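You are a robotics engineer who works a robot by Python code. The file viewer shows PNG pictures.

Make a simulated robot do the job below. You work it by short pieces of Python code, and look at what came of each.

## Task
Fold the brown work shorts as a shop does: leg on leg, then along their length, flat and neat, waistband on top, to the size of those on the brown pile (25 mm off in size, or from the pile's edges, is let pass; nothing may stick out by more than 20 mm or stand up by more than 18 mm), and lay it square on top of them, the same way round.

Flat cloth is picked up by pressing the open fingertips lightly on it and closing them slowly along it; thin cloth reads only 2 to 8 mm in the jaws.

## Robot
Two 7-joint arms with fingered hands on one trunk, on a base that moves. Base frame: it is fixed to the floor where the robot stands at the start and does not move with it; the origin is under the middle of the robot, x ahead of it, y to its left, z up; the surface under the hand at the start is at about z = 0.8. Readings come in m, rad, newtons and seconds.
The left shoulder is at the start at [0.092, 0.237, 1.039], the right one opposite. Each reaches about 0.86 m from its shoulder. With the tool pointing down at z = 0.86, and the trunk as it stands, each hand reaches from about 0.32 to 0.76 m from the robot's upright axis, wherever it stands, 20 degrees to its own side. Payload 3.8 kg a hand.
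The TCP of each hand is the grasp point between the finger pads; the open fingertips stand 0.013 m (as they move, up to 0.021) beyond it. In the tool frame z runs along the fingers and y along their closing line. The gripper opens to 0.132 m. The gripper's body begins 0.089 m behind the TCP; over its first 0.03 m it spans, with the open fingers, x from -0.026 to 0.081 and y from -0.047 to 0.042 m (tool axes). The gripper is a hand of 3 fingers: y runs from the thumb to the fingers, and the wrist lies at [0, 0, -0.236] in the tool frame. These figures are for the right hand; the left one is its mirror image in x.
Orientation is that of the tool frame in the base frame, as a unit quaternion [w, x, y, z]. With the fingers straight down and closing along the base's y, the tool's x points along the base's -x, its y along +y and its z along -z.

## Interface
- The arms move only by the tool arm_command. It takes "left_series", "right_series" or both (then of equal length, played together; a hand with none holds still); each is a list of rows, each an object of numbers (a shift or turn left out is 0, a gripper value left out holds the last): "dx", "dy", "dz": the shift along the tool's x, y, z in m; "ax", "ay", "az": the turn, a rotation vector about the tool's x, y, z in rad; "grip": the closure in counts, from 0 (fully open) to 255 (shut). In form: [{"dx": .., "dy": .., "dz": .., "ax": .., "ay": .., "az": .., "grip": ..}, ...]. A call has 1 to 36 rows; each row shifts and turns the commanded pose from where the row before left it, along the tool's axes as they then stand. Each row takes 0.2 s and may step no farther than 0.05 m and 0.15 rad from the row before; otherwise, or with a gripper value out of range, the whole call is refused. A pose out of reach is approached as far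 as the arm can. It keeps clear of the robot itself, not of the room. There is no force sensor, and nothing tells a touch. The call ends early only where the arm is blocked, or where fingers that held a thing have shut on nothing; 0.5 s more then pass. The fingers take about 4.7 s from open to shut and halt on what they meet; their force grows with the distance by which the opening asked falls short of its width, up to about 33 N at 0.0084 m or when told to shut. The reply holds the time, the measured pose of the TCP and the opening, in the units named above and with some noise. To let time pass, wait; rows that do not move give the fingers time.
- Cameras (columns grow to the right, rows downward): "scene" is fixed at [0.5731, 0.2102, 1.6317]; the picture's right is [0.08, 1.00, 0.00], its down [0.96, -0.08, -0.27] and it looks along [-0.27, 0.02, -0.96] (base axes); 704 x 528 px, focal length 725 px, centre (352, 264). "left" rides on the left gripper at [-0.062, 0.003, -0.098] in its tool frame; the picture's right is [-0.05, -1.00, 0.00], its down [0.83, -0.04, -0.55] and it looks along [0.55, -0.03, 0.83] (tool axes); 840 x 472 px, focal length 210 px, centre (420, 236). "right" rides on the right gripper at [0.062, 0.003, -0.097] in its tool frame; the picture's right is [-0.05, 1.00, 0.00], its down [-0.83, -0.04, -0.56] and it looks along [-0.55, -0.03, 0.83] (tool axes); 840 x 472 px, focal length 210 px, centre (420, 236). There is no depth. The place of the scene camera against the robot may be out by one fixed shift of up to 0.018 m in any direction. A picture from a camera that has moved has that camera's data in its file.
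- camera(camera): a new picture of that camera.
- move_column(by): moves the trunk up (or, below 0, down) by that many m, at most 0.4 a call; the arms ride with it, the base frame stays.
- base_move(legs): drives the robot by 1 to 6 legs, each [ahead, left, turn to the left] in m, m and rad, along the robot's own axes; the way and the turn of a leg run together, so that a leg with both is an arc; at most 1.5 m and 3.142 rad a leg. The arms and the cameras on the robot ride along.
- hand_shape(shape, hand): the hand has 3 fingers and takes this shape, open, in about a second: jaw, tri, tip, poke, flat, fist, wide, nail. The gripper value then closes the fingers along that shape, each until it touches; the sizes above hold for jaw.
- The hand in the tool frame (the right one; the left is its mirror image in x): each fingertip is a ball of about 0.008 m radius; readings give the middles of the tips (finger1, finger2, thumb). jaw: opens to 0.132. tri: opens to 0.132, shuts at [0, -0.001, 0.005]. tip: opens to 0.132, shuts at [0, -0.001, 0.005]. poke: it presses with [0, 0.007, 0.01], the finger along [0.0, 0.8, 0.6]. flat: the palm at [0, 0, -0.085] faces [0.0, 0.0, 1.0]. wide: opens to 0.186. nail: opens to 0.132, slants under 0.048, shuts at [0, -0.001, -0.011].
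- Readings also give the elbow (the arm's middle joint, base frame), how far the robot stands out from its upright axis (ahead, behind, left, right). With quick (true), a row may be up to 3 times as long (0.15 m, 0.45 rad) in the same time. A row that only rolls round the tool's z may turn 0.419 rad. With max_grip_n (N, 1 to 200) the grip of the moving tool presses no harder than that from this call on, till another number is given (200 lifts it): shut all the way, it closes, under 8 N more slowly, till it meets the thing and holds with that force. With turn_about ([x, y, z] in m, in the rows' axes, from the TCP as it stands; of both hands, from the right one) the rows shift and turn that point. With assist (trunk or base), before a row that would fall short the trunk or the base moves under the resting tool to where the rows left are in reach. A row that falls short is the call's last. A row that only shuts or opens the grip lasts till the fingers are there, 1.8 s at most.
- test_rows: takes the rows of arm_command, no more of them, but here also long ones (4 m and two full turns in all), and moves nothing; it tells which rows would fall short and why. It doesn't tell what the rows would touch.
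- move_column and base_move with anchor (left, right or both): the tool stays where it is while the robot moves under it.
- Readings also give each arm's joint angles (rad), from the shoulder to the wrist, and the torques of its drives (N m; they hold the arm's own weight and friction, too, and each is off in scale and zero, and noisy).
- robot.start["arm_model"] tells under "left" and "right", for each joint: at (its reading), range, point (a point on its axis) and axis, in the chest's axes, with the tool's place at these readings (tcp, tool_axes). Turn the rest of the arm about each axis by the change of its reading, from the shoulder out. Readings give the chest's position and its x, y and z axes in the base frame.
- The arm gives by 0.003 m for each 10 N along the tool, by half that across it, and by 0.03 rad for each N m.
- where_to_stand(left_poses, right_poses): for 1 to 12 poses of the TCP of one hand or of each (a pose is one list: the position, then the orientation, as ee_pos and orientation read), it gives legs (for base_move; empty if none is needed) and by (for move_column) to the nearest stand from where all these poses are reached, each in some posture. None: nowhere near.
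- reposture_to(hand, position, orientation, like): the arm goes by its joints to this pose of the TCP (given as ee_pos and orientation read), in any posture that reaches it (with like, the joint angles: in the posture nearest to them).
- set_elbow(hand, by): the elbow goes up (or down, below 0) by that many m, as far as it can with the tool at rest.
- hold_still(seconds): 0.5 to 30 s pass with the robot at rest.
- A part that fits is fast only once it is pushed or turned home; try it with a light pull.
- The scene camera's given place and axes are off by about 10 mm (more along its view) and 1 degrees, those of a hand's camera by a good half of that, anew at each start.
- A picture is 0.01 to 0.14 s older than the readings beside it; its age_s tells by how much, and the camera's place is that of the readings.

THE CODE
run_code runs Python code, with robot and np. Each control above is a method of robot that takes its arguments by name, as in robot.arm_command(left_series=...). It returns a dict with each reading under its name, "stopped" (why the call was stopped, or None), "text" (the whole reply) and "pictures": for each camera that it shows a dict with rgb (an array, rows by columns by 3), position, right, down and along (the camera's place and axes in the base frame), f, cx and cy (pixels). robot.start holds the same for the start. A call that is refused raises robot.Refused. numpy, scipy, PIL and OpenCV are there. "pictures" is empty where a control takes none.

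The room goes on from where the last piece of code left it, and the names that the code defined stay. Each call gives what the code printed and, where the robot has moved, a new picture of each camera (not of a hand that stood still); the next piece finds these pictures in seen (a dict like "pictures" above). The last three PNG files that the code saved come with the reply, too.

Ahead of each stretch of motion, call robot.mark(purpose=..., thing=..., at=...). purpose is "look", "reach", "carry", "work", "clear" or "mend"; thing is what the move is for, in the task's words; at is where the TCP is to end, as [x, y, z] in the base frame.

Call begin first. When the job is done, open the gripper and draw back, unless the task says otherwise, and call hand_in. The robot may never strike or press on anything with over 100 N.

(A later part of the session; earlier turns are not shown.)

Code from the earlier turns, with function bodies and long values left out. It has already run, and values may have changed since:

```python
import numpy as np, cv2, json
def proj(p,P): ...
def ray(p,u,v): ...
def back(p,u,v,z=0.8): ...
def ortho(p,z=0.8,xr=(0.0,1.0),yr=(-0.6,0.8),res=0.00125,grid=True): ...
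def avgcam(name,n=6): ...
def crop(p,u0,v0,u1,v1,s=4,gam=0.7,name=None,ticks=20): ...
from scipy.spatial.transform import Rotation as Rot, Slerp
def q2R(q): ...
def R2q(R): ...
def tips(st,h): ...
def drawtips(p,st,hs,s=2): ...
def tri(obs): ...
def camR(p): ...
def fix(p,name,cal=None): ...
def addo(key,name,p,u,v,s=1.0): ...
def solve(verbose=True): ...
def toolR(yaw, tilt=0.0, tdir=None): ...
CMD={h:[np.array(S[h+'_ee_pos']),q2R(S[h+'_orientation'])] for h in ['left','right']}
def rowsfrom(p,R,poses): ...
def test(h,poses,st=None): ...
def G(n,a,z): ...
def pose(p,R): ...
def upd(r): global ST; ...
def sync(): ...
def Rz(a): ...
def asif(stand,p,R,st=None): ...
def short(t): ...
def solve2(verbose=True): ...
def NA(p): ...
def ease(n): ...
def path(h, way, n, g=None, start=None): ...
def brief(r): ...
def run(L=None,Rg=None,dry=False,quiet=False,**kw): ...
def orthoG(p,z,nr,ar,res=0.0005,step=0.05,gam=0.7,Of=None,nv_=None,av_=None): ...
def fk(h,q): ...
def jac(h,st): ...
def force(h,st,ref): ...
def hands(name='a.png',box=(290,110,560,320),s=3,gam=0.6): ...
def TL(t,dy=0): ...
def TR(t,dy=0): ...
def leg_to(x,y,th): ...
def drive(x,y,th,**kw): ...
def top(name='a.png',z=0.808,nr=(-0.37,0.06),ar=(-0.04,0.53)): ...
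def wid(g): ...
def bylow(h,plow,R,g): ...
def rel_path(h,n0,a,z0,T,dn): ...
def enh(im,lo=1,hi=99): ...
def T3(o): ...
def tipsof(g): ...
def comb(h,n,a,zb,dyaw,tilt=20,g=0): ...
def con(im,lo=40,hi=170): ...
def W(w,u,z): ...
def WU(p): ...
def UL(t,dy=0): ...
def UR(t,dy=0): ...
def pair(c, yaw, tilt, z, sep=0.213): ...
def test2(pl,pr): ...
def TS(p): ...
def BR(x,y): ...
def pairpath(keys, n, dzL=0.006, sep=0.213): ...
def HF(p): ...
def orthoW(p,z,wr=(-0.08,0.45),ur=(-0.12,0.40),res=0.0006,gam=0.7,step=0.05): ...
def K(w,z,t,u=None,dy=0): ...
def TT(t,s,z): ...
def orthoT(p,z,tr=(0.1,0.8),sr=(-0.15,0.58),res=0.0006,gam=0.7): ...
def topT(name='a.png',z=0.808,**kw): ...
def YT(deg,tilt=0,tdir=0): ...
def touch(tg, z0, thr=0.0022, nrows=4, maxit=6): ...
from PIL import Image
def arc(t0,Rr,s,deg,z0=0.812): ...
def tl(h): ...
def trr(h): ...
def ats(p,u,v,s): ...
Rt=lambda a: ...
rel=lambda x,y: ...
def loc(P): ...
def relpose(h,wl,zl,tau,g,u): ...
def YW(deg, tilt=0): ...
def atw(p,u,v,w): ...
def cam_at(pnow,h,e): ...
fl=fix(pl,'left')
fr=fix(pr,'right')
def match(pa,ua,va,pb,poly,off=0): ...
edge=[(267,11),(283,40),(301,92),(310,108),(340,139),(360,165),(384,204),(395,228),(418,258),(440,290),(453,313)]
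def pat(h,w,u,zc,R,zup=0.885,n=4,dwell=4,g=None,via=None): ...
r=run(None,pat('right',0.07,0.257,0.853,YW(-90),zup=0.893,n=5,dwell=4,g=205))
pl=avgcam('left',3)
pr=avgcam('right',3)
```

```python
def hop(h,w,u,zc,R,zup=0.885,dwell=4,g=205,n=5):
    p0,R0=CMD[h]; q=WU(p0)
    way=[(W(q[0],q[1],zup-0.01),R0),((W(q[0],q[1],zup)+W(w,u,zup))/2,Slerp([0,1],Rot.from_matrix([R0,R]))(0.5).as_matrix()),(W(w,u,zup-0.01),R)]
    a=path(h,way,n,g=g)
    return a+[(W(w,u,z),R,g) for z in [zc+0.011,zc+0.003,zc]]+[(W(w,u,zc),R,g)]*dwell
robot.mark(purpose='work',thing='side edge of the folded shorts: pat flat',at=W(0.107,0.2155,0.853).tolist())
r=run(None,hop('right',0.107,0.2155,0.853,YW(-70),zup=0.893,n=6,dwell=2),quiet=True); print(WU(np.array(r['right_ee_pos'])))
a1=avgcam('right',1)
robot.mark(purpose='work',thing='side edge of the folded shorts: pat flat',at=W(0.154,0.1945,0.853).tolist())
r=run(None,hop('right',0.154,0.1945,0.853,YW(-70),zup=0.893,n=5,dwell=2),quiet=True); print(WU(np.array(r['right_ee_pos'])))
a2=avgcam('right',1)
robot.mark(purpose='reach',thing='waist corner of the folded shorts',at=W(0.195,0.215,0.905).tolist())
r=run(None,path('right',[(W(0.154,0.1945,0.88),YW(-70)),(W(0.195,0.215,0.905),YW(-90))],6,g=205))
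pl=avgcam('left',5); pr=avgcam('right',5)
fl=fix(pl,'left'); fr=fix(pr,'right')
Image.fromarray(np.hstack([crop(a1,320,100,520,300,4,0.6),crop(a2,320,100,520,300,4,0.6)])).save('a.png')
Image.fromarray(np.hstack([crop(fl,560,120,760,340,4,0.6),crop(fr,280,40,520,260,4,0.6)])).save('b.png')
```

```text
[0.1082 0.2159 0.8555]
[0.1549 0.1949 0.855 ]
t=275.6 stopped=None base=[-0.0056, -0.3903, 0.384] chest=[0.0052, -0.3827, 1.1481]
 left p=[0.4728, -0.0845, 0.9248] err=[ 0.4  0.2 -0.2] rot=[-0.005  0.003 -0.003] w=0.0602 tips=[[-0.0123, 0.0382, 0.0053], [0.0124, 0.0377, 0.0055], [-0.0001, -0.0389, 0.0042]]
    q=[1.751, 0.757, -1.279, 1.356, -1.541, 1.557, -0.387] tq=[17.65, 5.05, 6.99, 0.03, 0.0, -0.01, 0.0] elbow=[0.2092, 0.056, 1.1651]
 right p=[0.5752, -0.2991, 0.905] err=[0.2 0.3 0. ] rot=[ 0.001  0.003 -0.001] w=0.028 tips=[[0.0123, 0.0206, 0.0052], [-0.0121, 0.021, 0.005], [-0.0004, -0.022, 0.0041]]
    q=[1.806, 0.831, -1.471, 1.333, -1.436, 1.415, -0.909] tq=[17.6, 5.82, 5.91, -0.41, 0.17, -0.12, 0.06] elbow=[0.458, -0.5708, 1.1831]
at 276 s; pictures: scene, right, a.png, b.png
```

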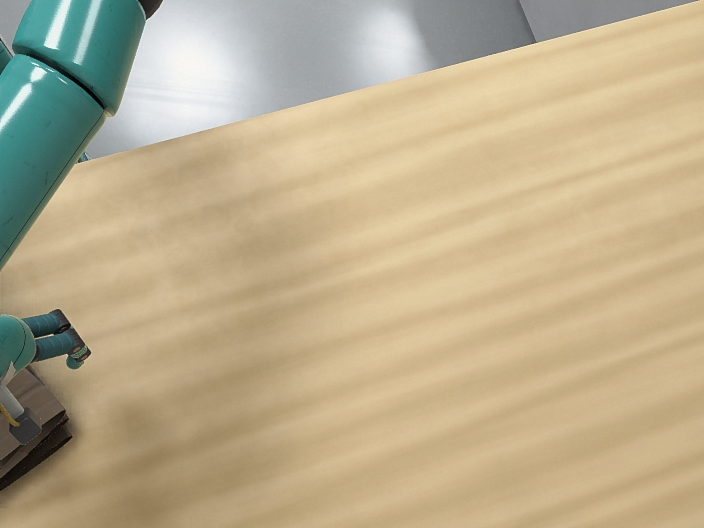

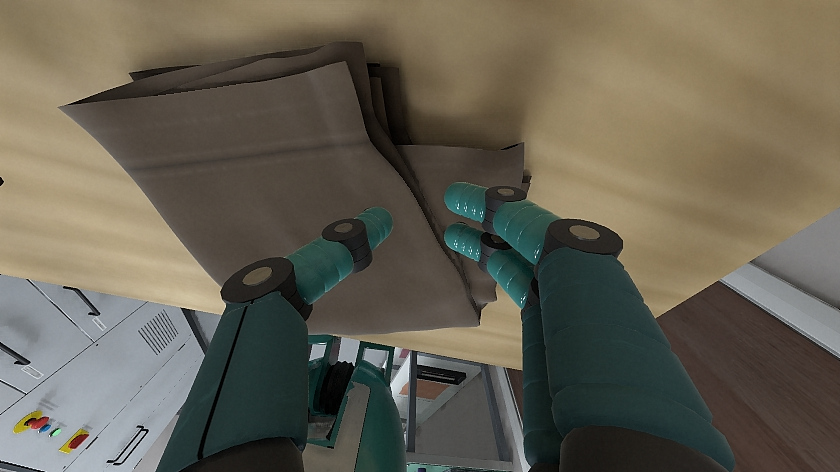

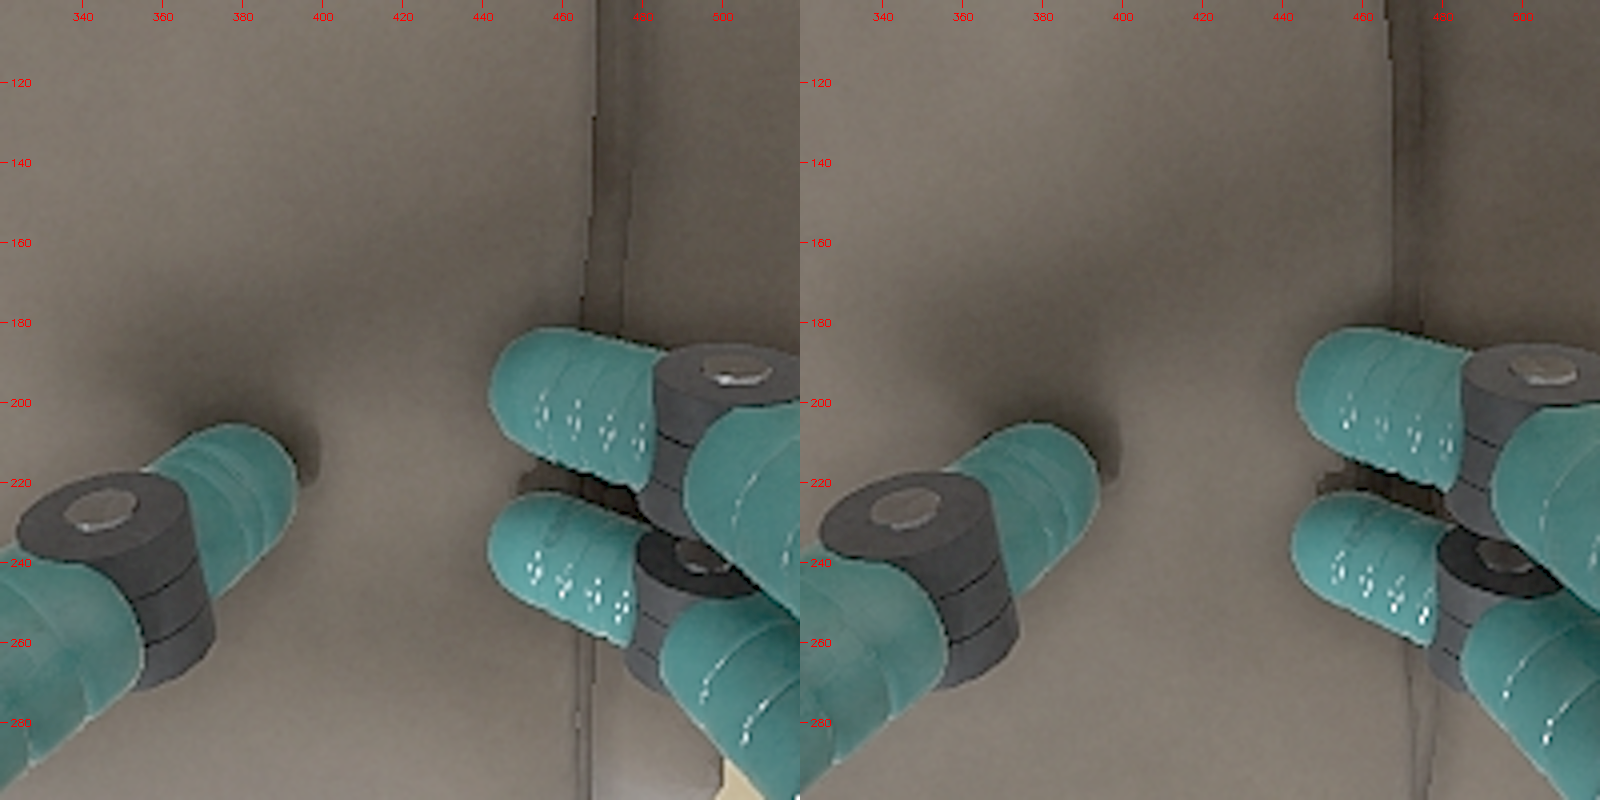

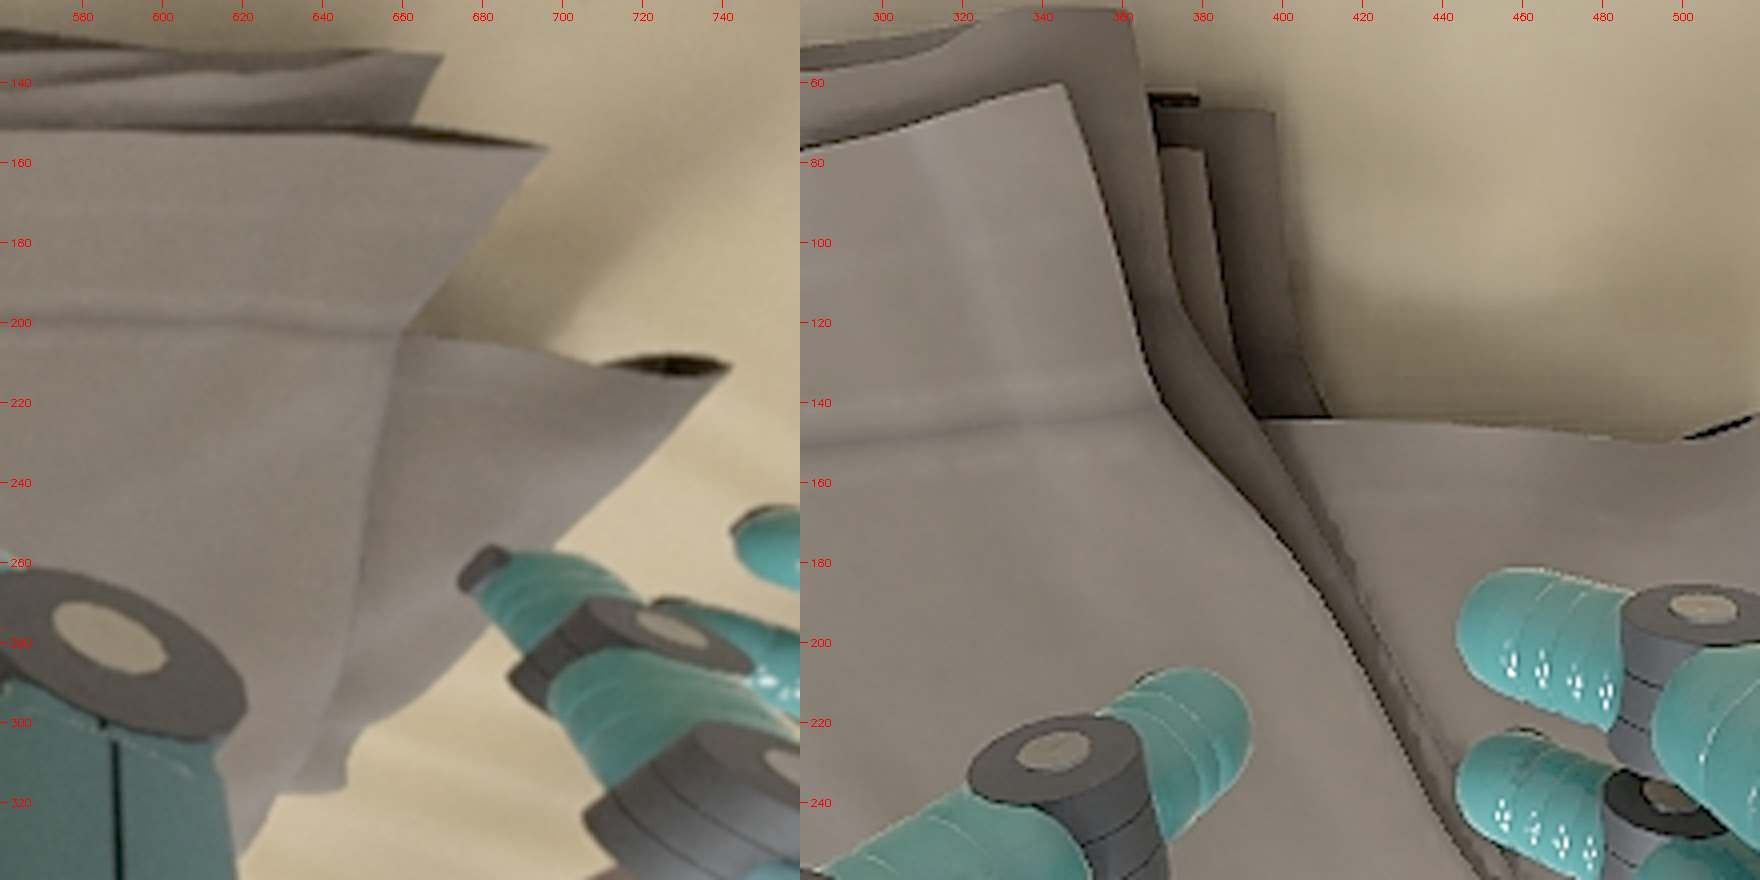

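```python
for nm,a,b in [('corner',(697,156),(345,60.5)),('band',(660,202),(369,139)),('hem',(743,211),(523,142.5)),('L',(670,133.5),(361,41.5))]:
    X,res=tri([(fl,*a),(fr,*b)]); print(nm,WU(X),res)
edge=[(345,60.5),(357,97),(366,133),(370,141),(392,166),(410,188),(425,214),(438,240),(450,258),(463,283),(471,303),(479,324)]
for a in [(688,165),(670,189),(657,215),(653,235),(650,255),(647,275),(643,292),(638,306)]:
    print(a,match(fl,*a,fr,edge,2.5))
Image.fromarray(np.hstack([crop(fl,600,260,700,350,8,0.6,ticks=10),crop(fr,420,250,520,340,8,0.55,ticks=10)])).save('b.png')
```

```text
corner [0.2659 0.1818 0.8645] [[2.3, -2.2], [0.3, 4.2]]
band [0.2284 0.1852 0.8597] [[1.8, -2.7], [-0.0, 4.1]]
hem [0.2179 0.2841 0.8479] [[2.3, -2.5], [-1.2, 4.0]]
L [0.277  0.1849 0.8344] [[2.4, -2.5], [0.2, 4.5]]
(688, 165) ([0.2584, 0.1827, 0.8624], [351.8, 81.1], [[1.2, -1.3], [0.1, 2.3]])
(670, 189) ([0.2393, 0.1841, 0.8609], [363.0, 121.0], [[1.2, -1.6], [0.0, 2.6]])
(657, 215) ([0.2139, 0.1948, 0.8567], [388.6, 162.2], [[0.9, -1.7], [-0.1, 2.5]])
(653, 235) ([0.192, 0.208, 0.8545], [411.5, 190.7], [[0.8, -1.9], [-0.2, 2.6]])
(650, 255) ([0.1694, 0.2182, 0.8563], [427.0, 218.0], [[0.5, -2.0], [-0.2, 2.7]])
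(647, 275) ([0.1444, 0.2291, 0.8588], [441.4, 245.1], [[0.1, -1.9], [-0.1, 2.5]])
(643, 292) ([0.1184, 0.2411, 0.8589], [455.0, 267.6], [[-0.1, -1.9], [-0.0, 2.4]])
(638, 306) ([0.0942, 0.2506, 0.8588], [464.0, 285.6], [[-0.3, -2.1], [0.1, 2.5]])
at 276 s; pictures: b.png
```

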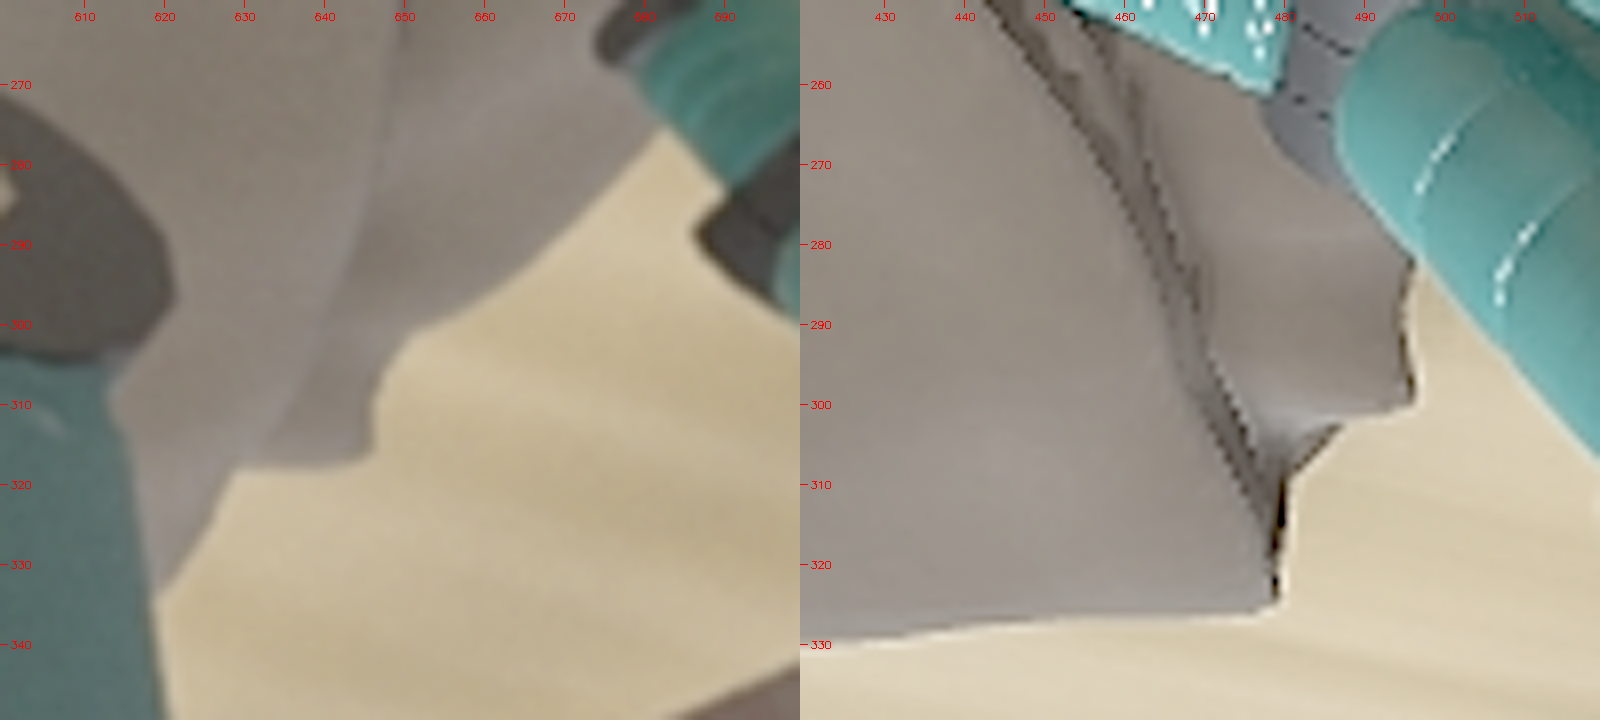

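```python
print('bump',WU(tri([(fl,646,316.5),(fr,496,300)])[0]),tri([(fl,646,316.5),(fr,496,300)])[1])
print('foldcorner',WU(tri([(fl,618,335),(fr,479,324)])[0]),tri([(fl,618,335),(fr,479,324)])[1])
pl=avgcam('left',12); pr=avgcam('right',12)
fl=fix(pl,'left'); fr=fix(pr,'right')
crop(fl,420,105,710,175,6,0.55,'a.png',ticks=10)
crop(fr,50,30,410,130,5,0.55,'b.png',ticks=10)
s=avgcam('scene',10); crop(s,0,390,90,510,9,0.5,'c.png',ticks=10)
```

```text
bump [0.0637 0.2871 0.8518] [[-0.3, -1.3], [0.1, 1.6]]
foldcorner [0.0216 0.2731 0.8523] [[-0.4, -1.4], [0.2, 1.7]]
at 276 s; pictures: a.png, b.png, c.png
```

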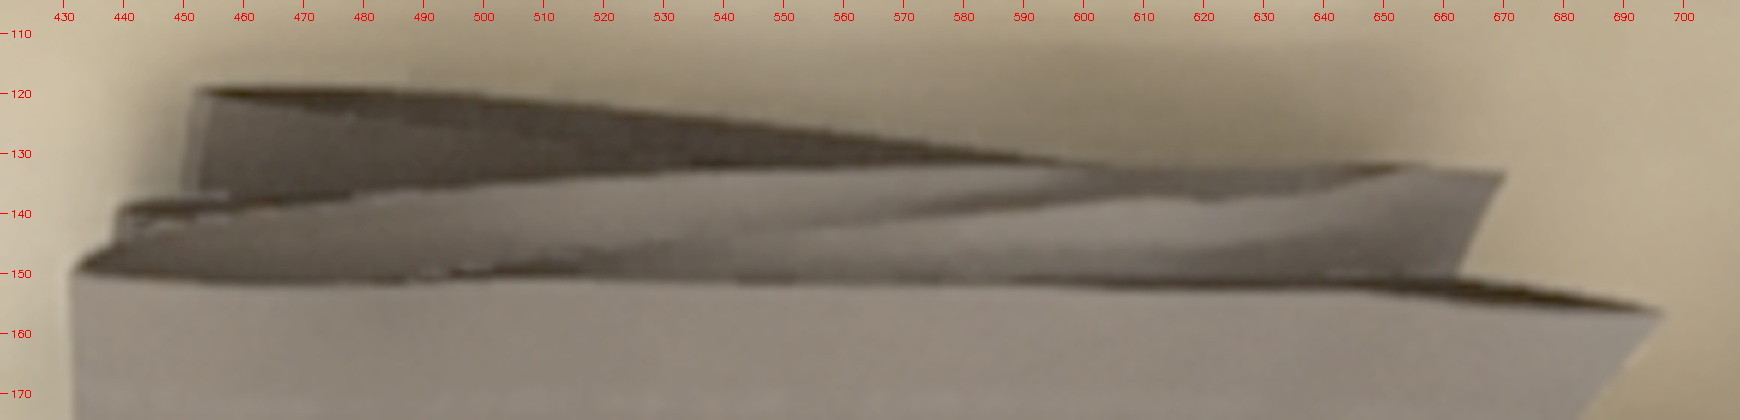

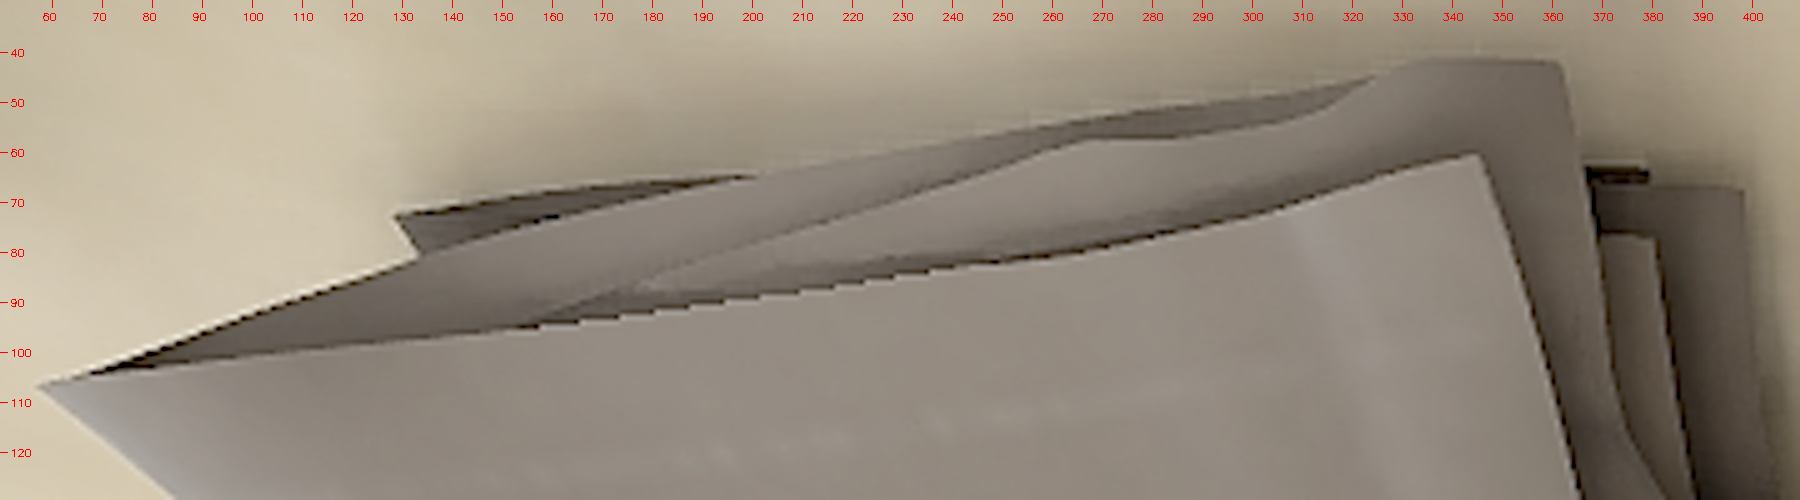

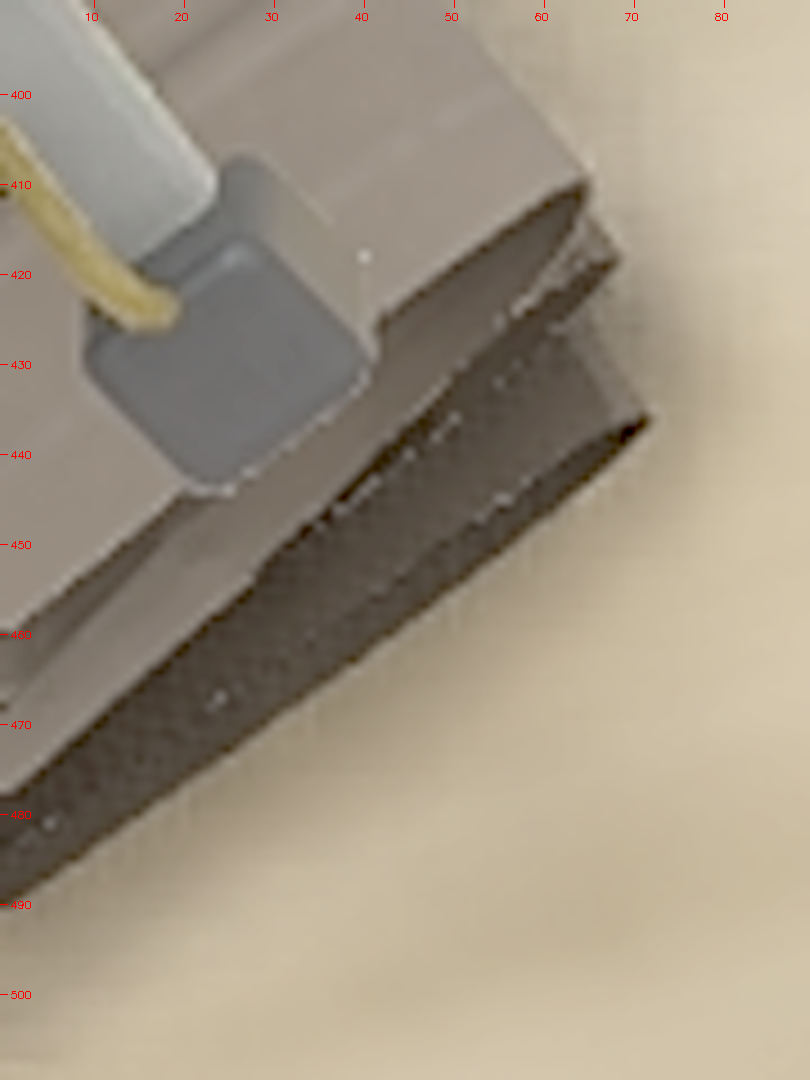

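```python
robot.mark(purpose='work',thing='waist corner of the folded shorts: stroke flat',at=W(0.252,0.198,0.845).tolist())
R=YW(-90)
a=path('right',[(W(0.24,0.192,0.897),R),(W(0.252,0.189,0.882),R)],5,g=205)
a+=[(W(0.252,u,z),R,205) for u,z in [(0.191,0.873),(0.194,0.864),(0.197,0.855),(0.198,0.851)]]
r=run(None,a)
print(WU(np.array(r['right_ee_pos'])))
pl=avgcam('left',4); pr=avgcam('right',4)
Image.fromarray(np.hstack([crop(pl,560,100,760,260,4,0.6),crop(pr,280,120,480,280,4,0.6)])).save('b.png')
```

```text
t=277.8 stopped=None base=[-0.0056, -0.3903, 0.384] chest=[0.0045, -0.3828, 1.1484]
 left p=[0.4724, -0.0844, 0.9248] err=[-0.   0.3 -0.2] rot=[-0.005  0.003 -0.003] w=0.0602 tips=[[-0.0123, 0.0382, 0.0053], [0.0124, 0.0377, 0.0055], [-0.0001, -0.0389, 0.0042]]
    q=[1.751, 0.756, -1.279, 1.356, -1.541, 1.557, -0.387] tq=[17.28, 4.86, 6.94, -0.1, -0.02, -0.03, -0.01] elbow=[0.2092, 0.056, 1.1651]
 right p=[0.6128, -0.2529, 0.8519] err=[0.4 0.2 0.9] rot=[ 0.003 -0.001  0.001] w=0.0283 tips=[[0.0123, 0.0206, 0.0052], [-0.0121, 0.021, 0.005], [0.0004, -0.0228, 0.0044]]
    q=[1.754, 0.567, -1.482, 0.892, -1.457, 1.377, -1.103] tq=[16.73, 7.29, 3.84, -0.22, -0.01, -0.11, 0.13] elbow=[0.4469, -0.4961, 1.142]

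[0.2524 0.1981 0.8519]
at 278 s; pictures: scene, right, b.png
```

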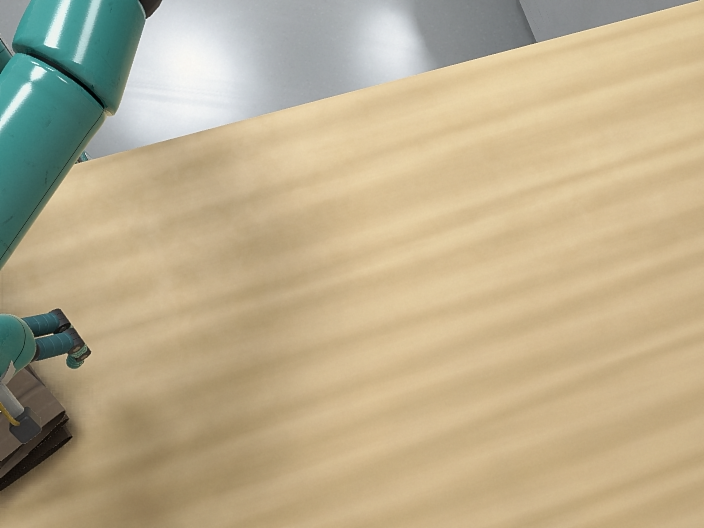

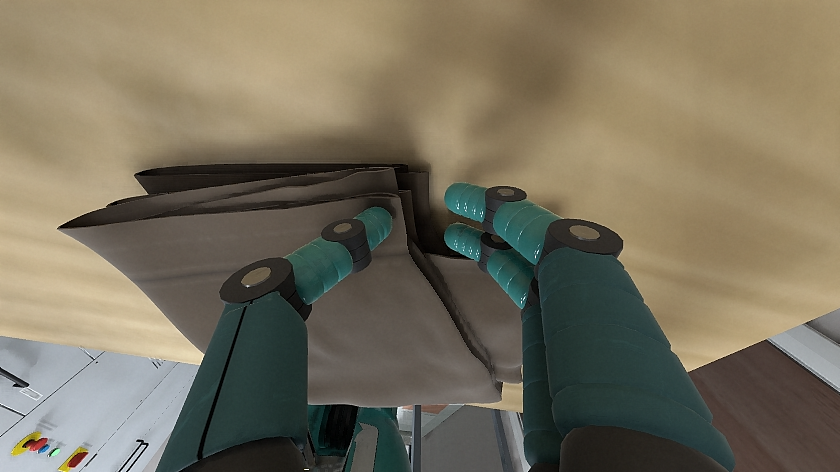

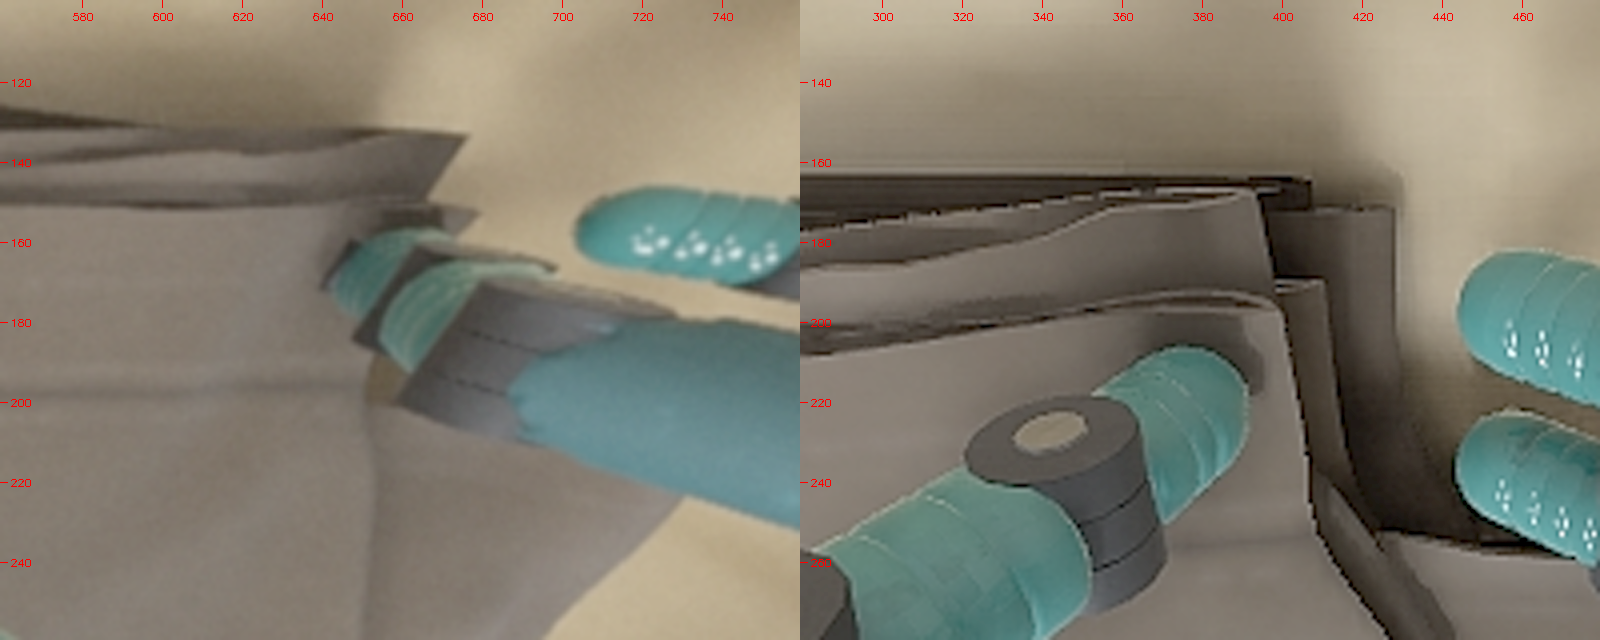

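```python
fl=fix(pl,'left'); fr=fix(pr,'right')
for nm,a,b in [('corner',(679.5,152),(399.5,196.5)),('band',(651,197),(408,253)),('L',(677,133),(393,167))]:
    X,res=tri([(fl,*a),(fr,*b)]); print(nm,WU(X),res)
Rm=Rot.from_quat(np.roll(r['right_orientation'],-1)).as_matrix()
print([WU(np.array(r['right_ee_pos'])+Rm@np.array(t)) for t in r['right_fingertips']])
```

```text
corner [0.2644 0.1887 0.8452] [[0.2, -1.9], [0.7, 2.8]]
band [0.2264 0.1898 0.8454] [[-0.6, -2.4], [1.0, 3.5]]
L [0.2771 0.1861 0.837 ] [[0.6, -2.1], [0.7, 3.0]]
[array([0.2648, 0.2187, 0.8467]), array([0.2404, 0.2191, 0.8468]), array([0.2528, 0.1753, 0.8475])]
at 278 s; pictures: none, as the robot has not moved
```

```python
R=YW(-90)
robot.mark(purpose='work',thing='waist corner of the folded shorts: stroke flat',at=W(0.252,0.2045,0.849).tolist())
a=[(W(0.252,u,z),R,205) for u,z in [(0.1995,0.850),(0.201,0.8495),(0.203,0.849),(0.2045,0.849)]]+[(W(0.252,0.2045,0.849),R,205)]*6
r=run(None,a,quiet=True); print(WU(np.array(r['right_ee_pos'])))
pl=avgcam('left',3); pr=avgcam('right',3)
A=np.hstack([crop(pl,560,100,760,260,4,0.6),crop(pr,280,120,480,280,4,0.6)])
robot.mark(purpose='clear',thing='waist corner of the folded shorts',at=W(0.235,0.222,0.905).tolist())
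r=run(None,path('right',[(W(0.252,0.205,0.872),R),(W(0.235,0.222,0.905),R)],6,g=205),quiet=True)
pl=avgcam('left',5); pr=avgcam('right',5); fl=fix(pl,'left'); fr=fix(pr,'right')
Image.fromarray(np.vstack([A,np.hstack([crop(pl,560,100,760,260,4,0.6),crop(pr,250,80,450,240,4,0.6)])])).save('b.png')
```

```text
[0.2531 0.2025 0.8516]
at 282 s; pictures: scene, right, b.png
```

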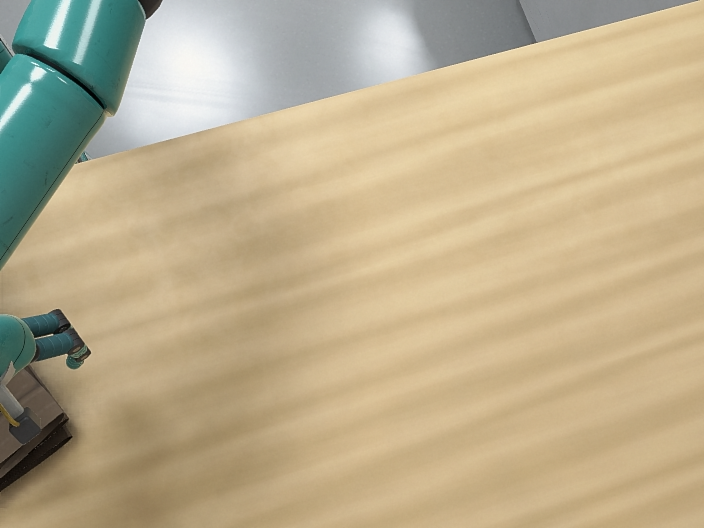

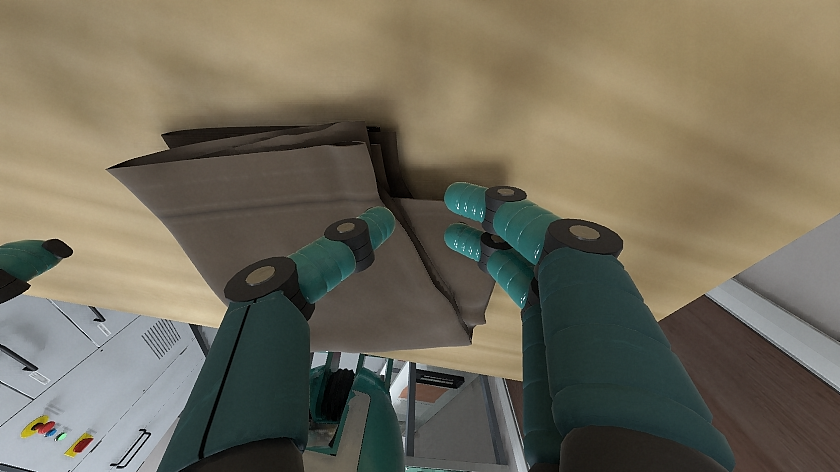

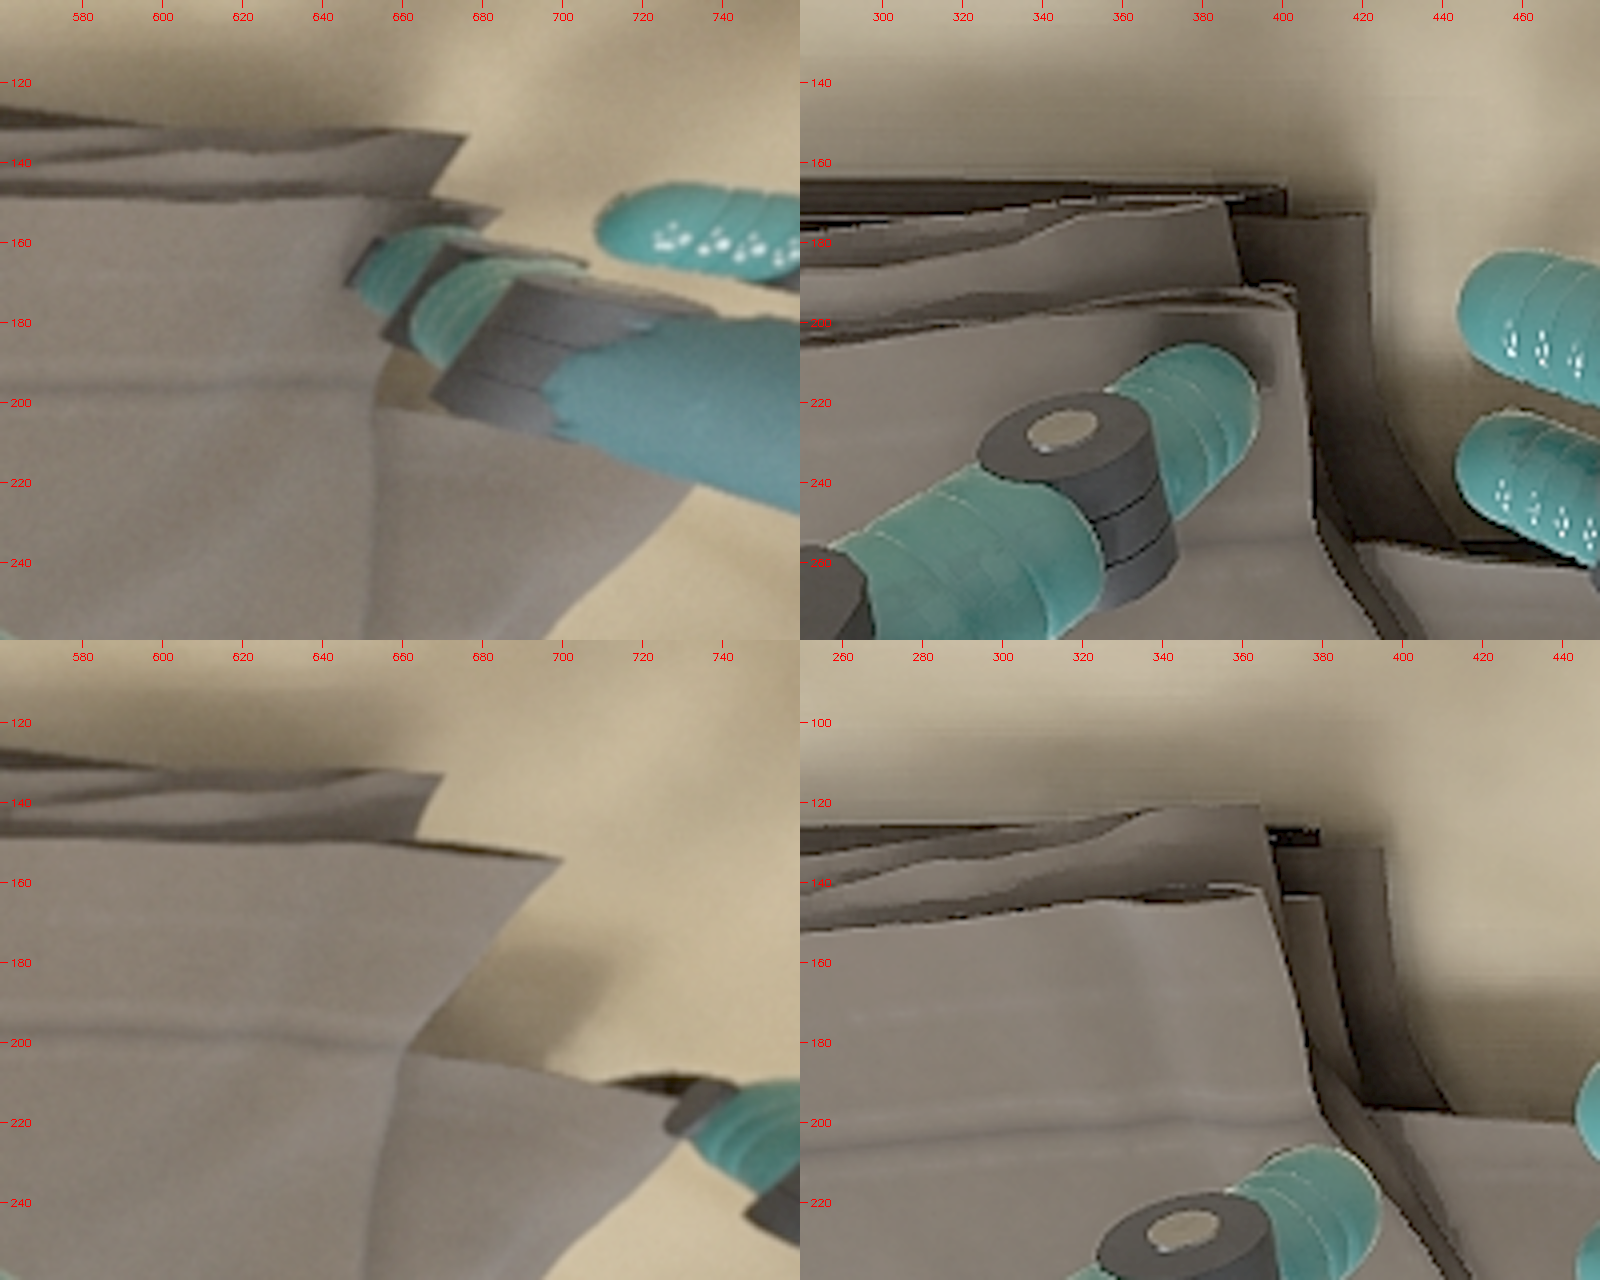

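```python
for nm,a,b in [('corner',(700.5,153.5),(365,142)),('band',(661.5,201),(379,197)),('L',(671,132.5),(364,120.5)),('crease',(651,150),(325,144)),('centre',(434,148),(106,169))]:
    X,res=tri([(fl,*a),(fr,*b)]); print(nm,WU(X),res)
crop(fl,420,105,710,235,6,0.55,'a.png',ticks=10)
crop(fr,90,100,450,260,5,0.55,'b.png',ticks=10)
```

```text
corner [0.267  0.1902 0.8585] [[1.6, -2.9], [0.5, 3.5]]
band [0.2276 0.1915 0.8545] [[0.8, -3.3], [0.4, 3.8]]
L [0.2772 0.1858 0.8333] [[1.2, -2.1], [0.4, 2.5]]
crease [0.2662 0.161  0.8495] [[1.2, -2.5], [0.7, 2.9]]
centre [ 0.2592 -0.0083  0.8446] [[0.1, -1.7], [1.1, 1.8]]
at 282 s; pictures: a.png, b.png
```

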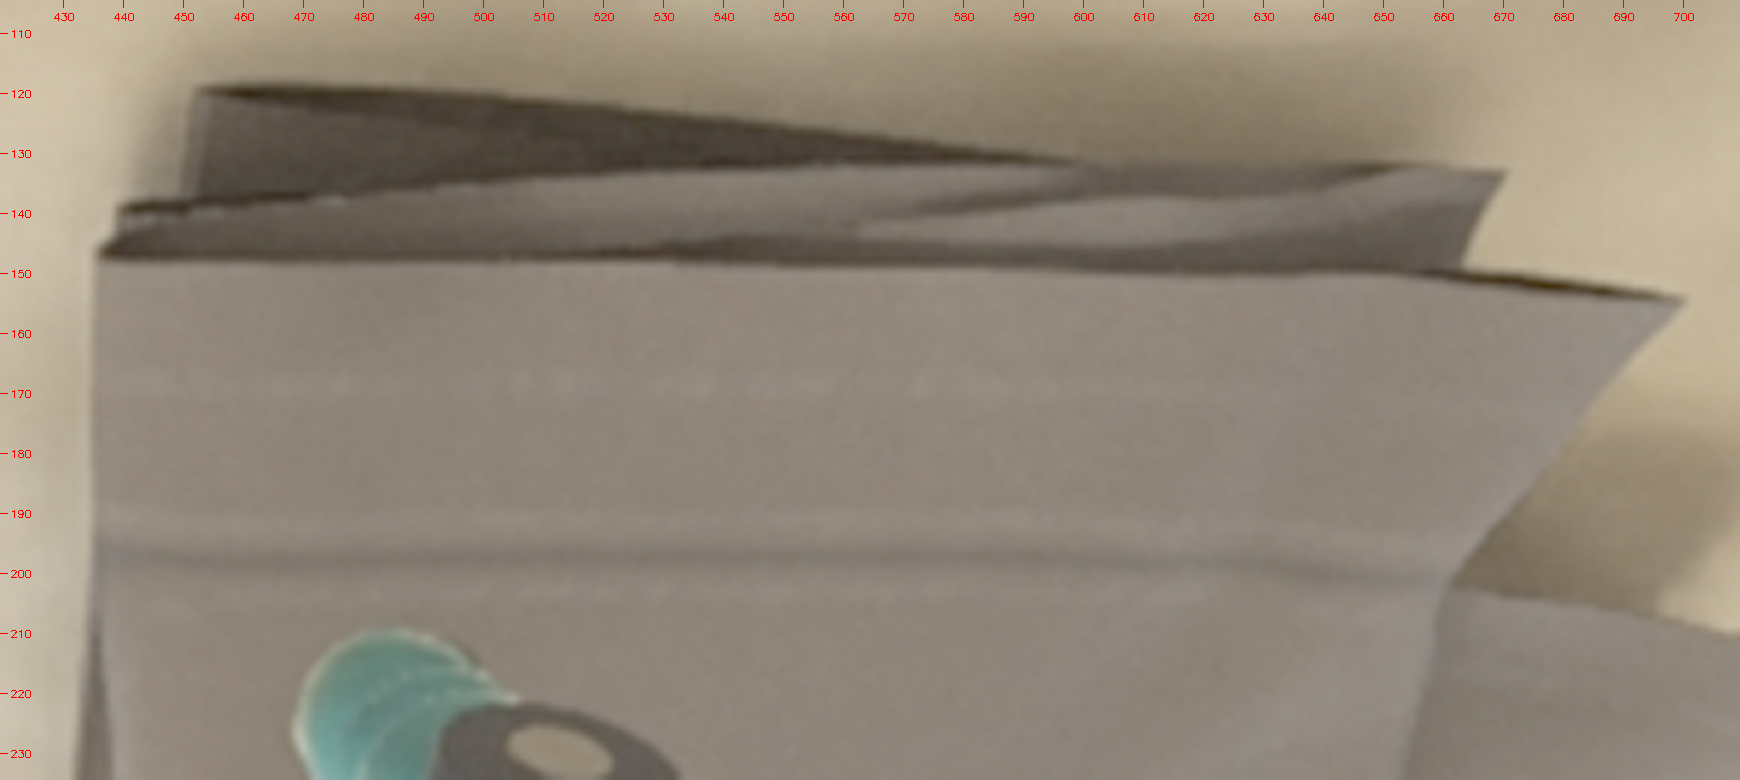

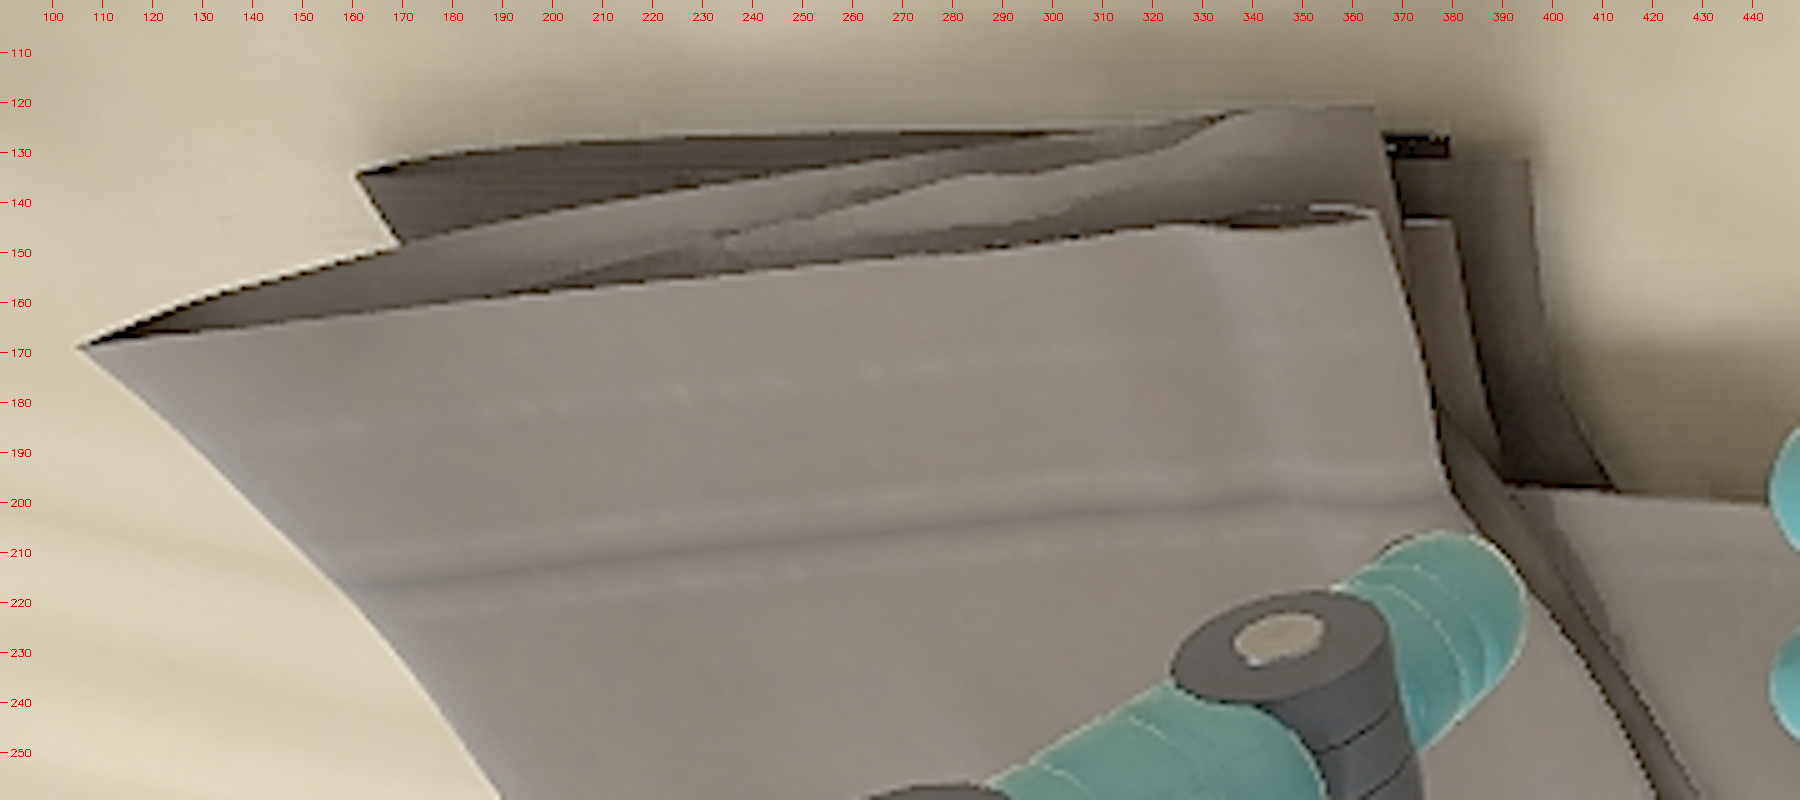

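```python
robot.mark(purpose='work',thing='waist corner of the folded shorts: press flat',at=W(0.258,0.2095,0.846).tolist())
R=YW(-90)
a=path('right',[(W(0.252,0.208,0.893),R),(W(0.258,0.2045,0.878),R)],4,g=205)
a+=[(W(0.258,u,z),R,205) for u,z in [(0.2055,0.868),(0.207,0.859),(0.2085,0.852),(0.209,0.848)]]
r=run(None,a,quiet=True)
print(WU(np.array(r['right_ee_pos'])))
pl=avgcam('left',4); pr=avgcam('right',4); fl=fix(pl,'left'); fr=fix(pr,'right')
Image.fromarray(np.hstack([crop(pl,600,110,730,220,6,0.6,ticks=10),crop(pr,320,150,450,260,6,0.6,ticks=10)])).save('b.png')
```

```text
[0.2582 0.208  0.8496]
at 284 s; pictures: scene, right, b.png
```

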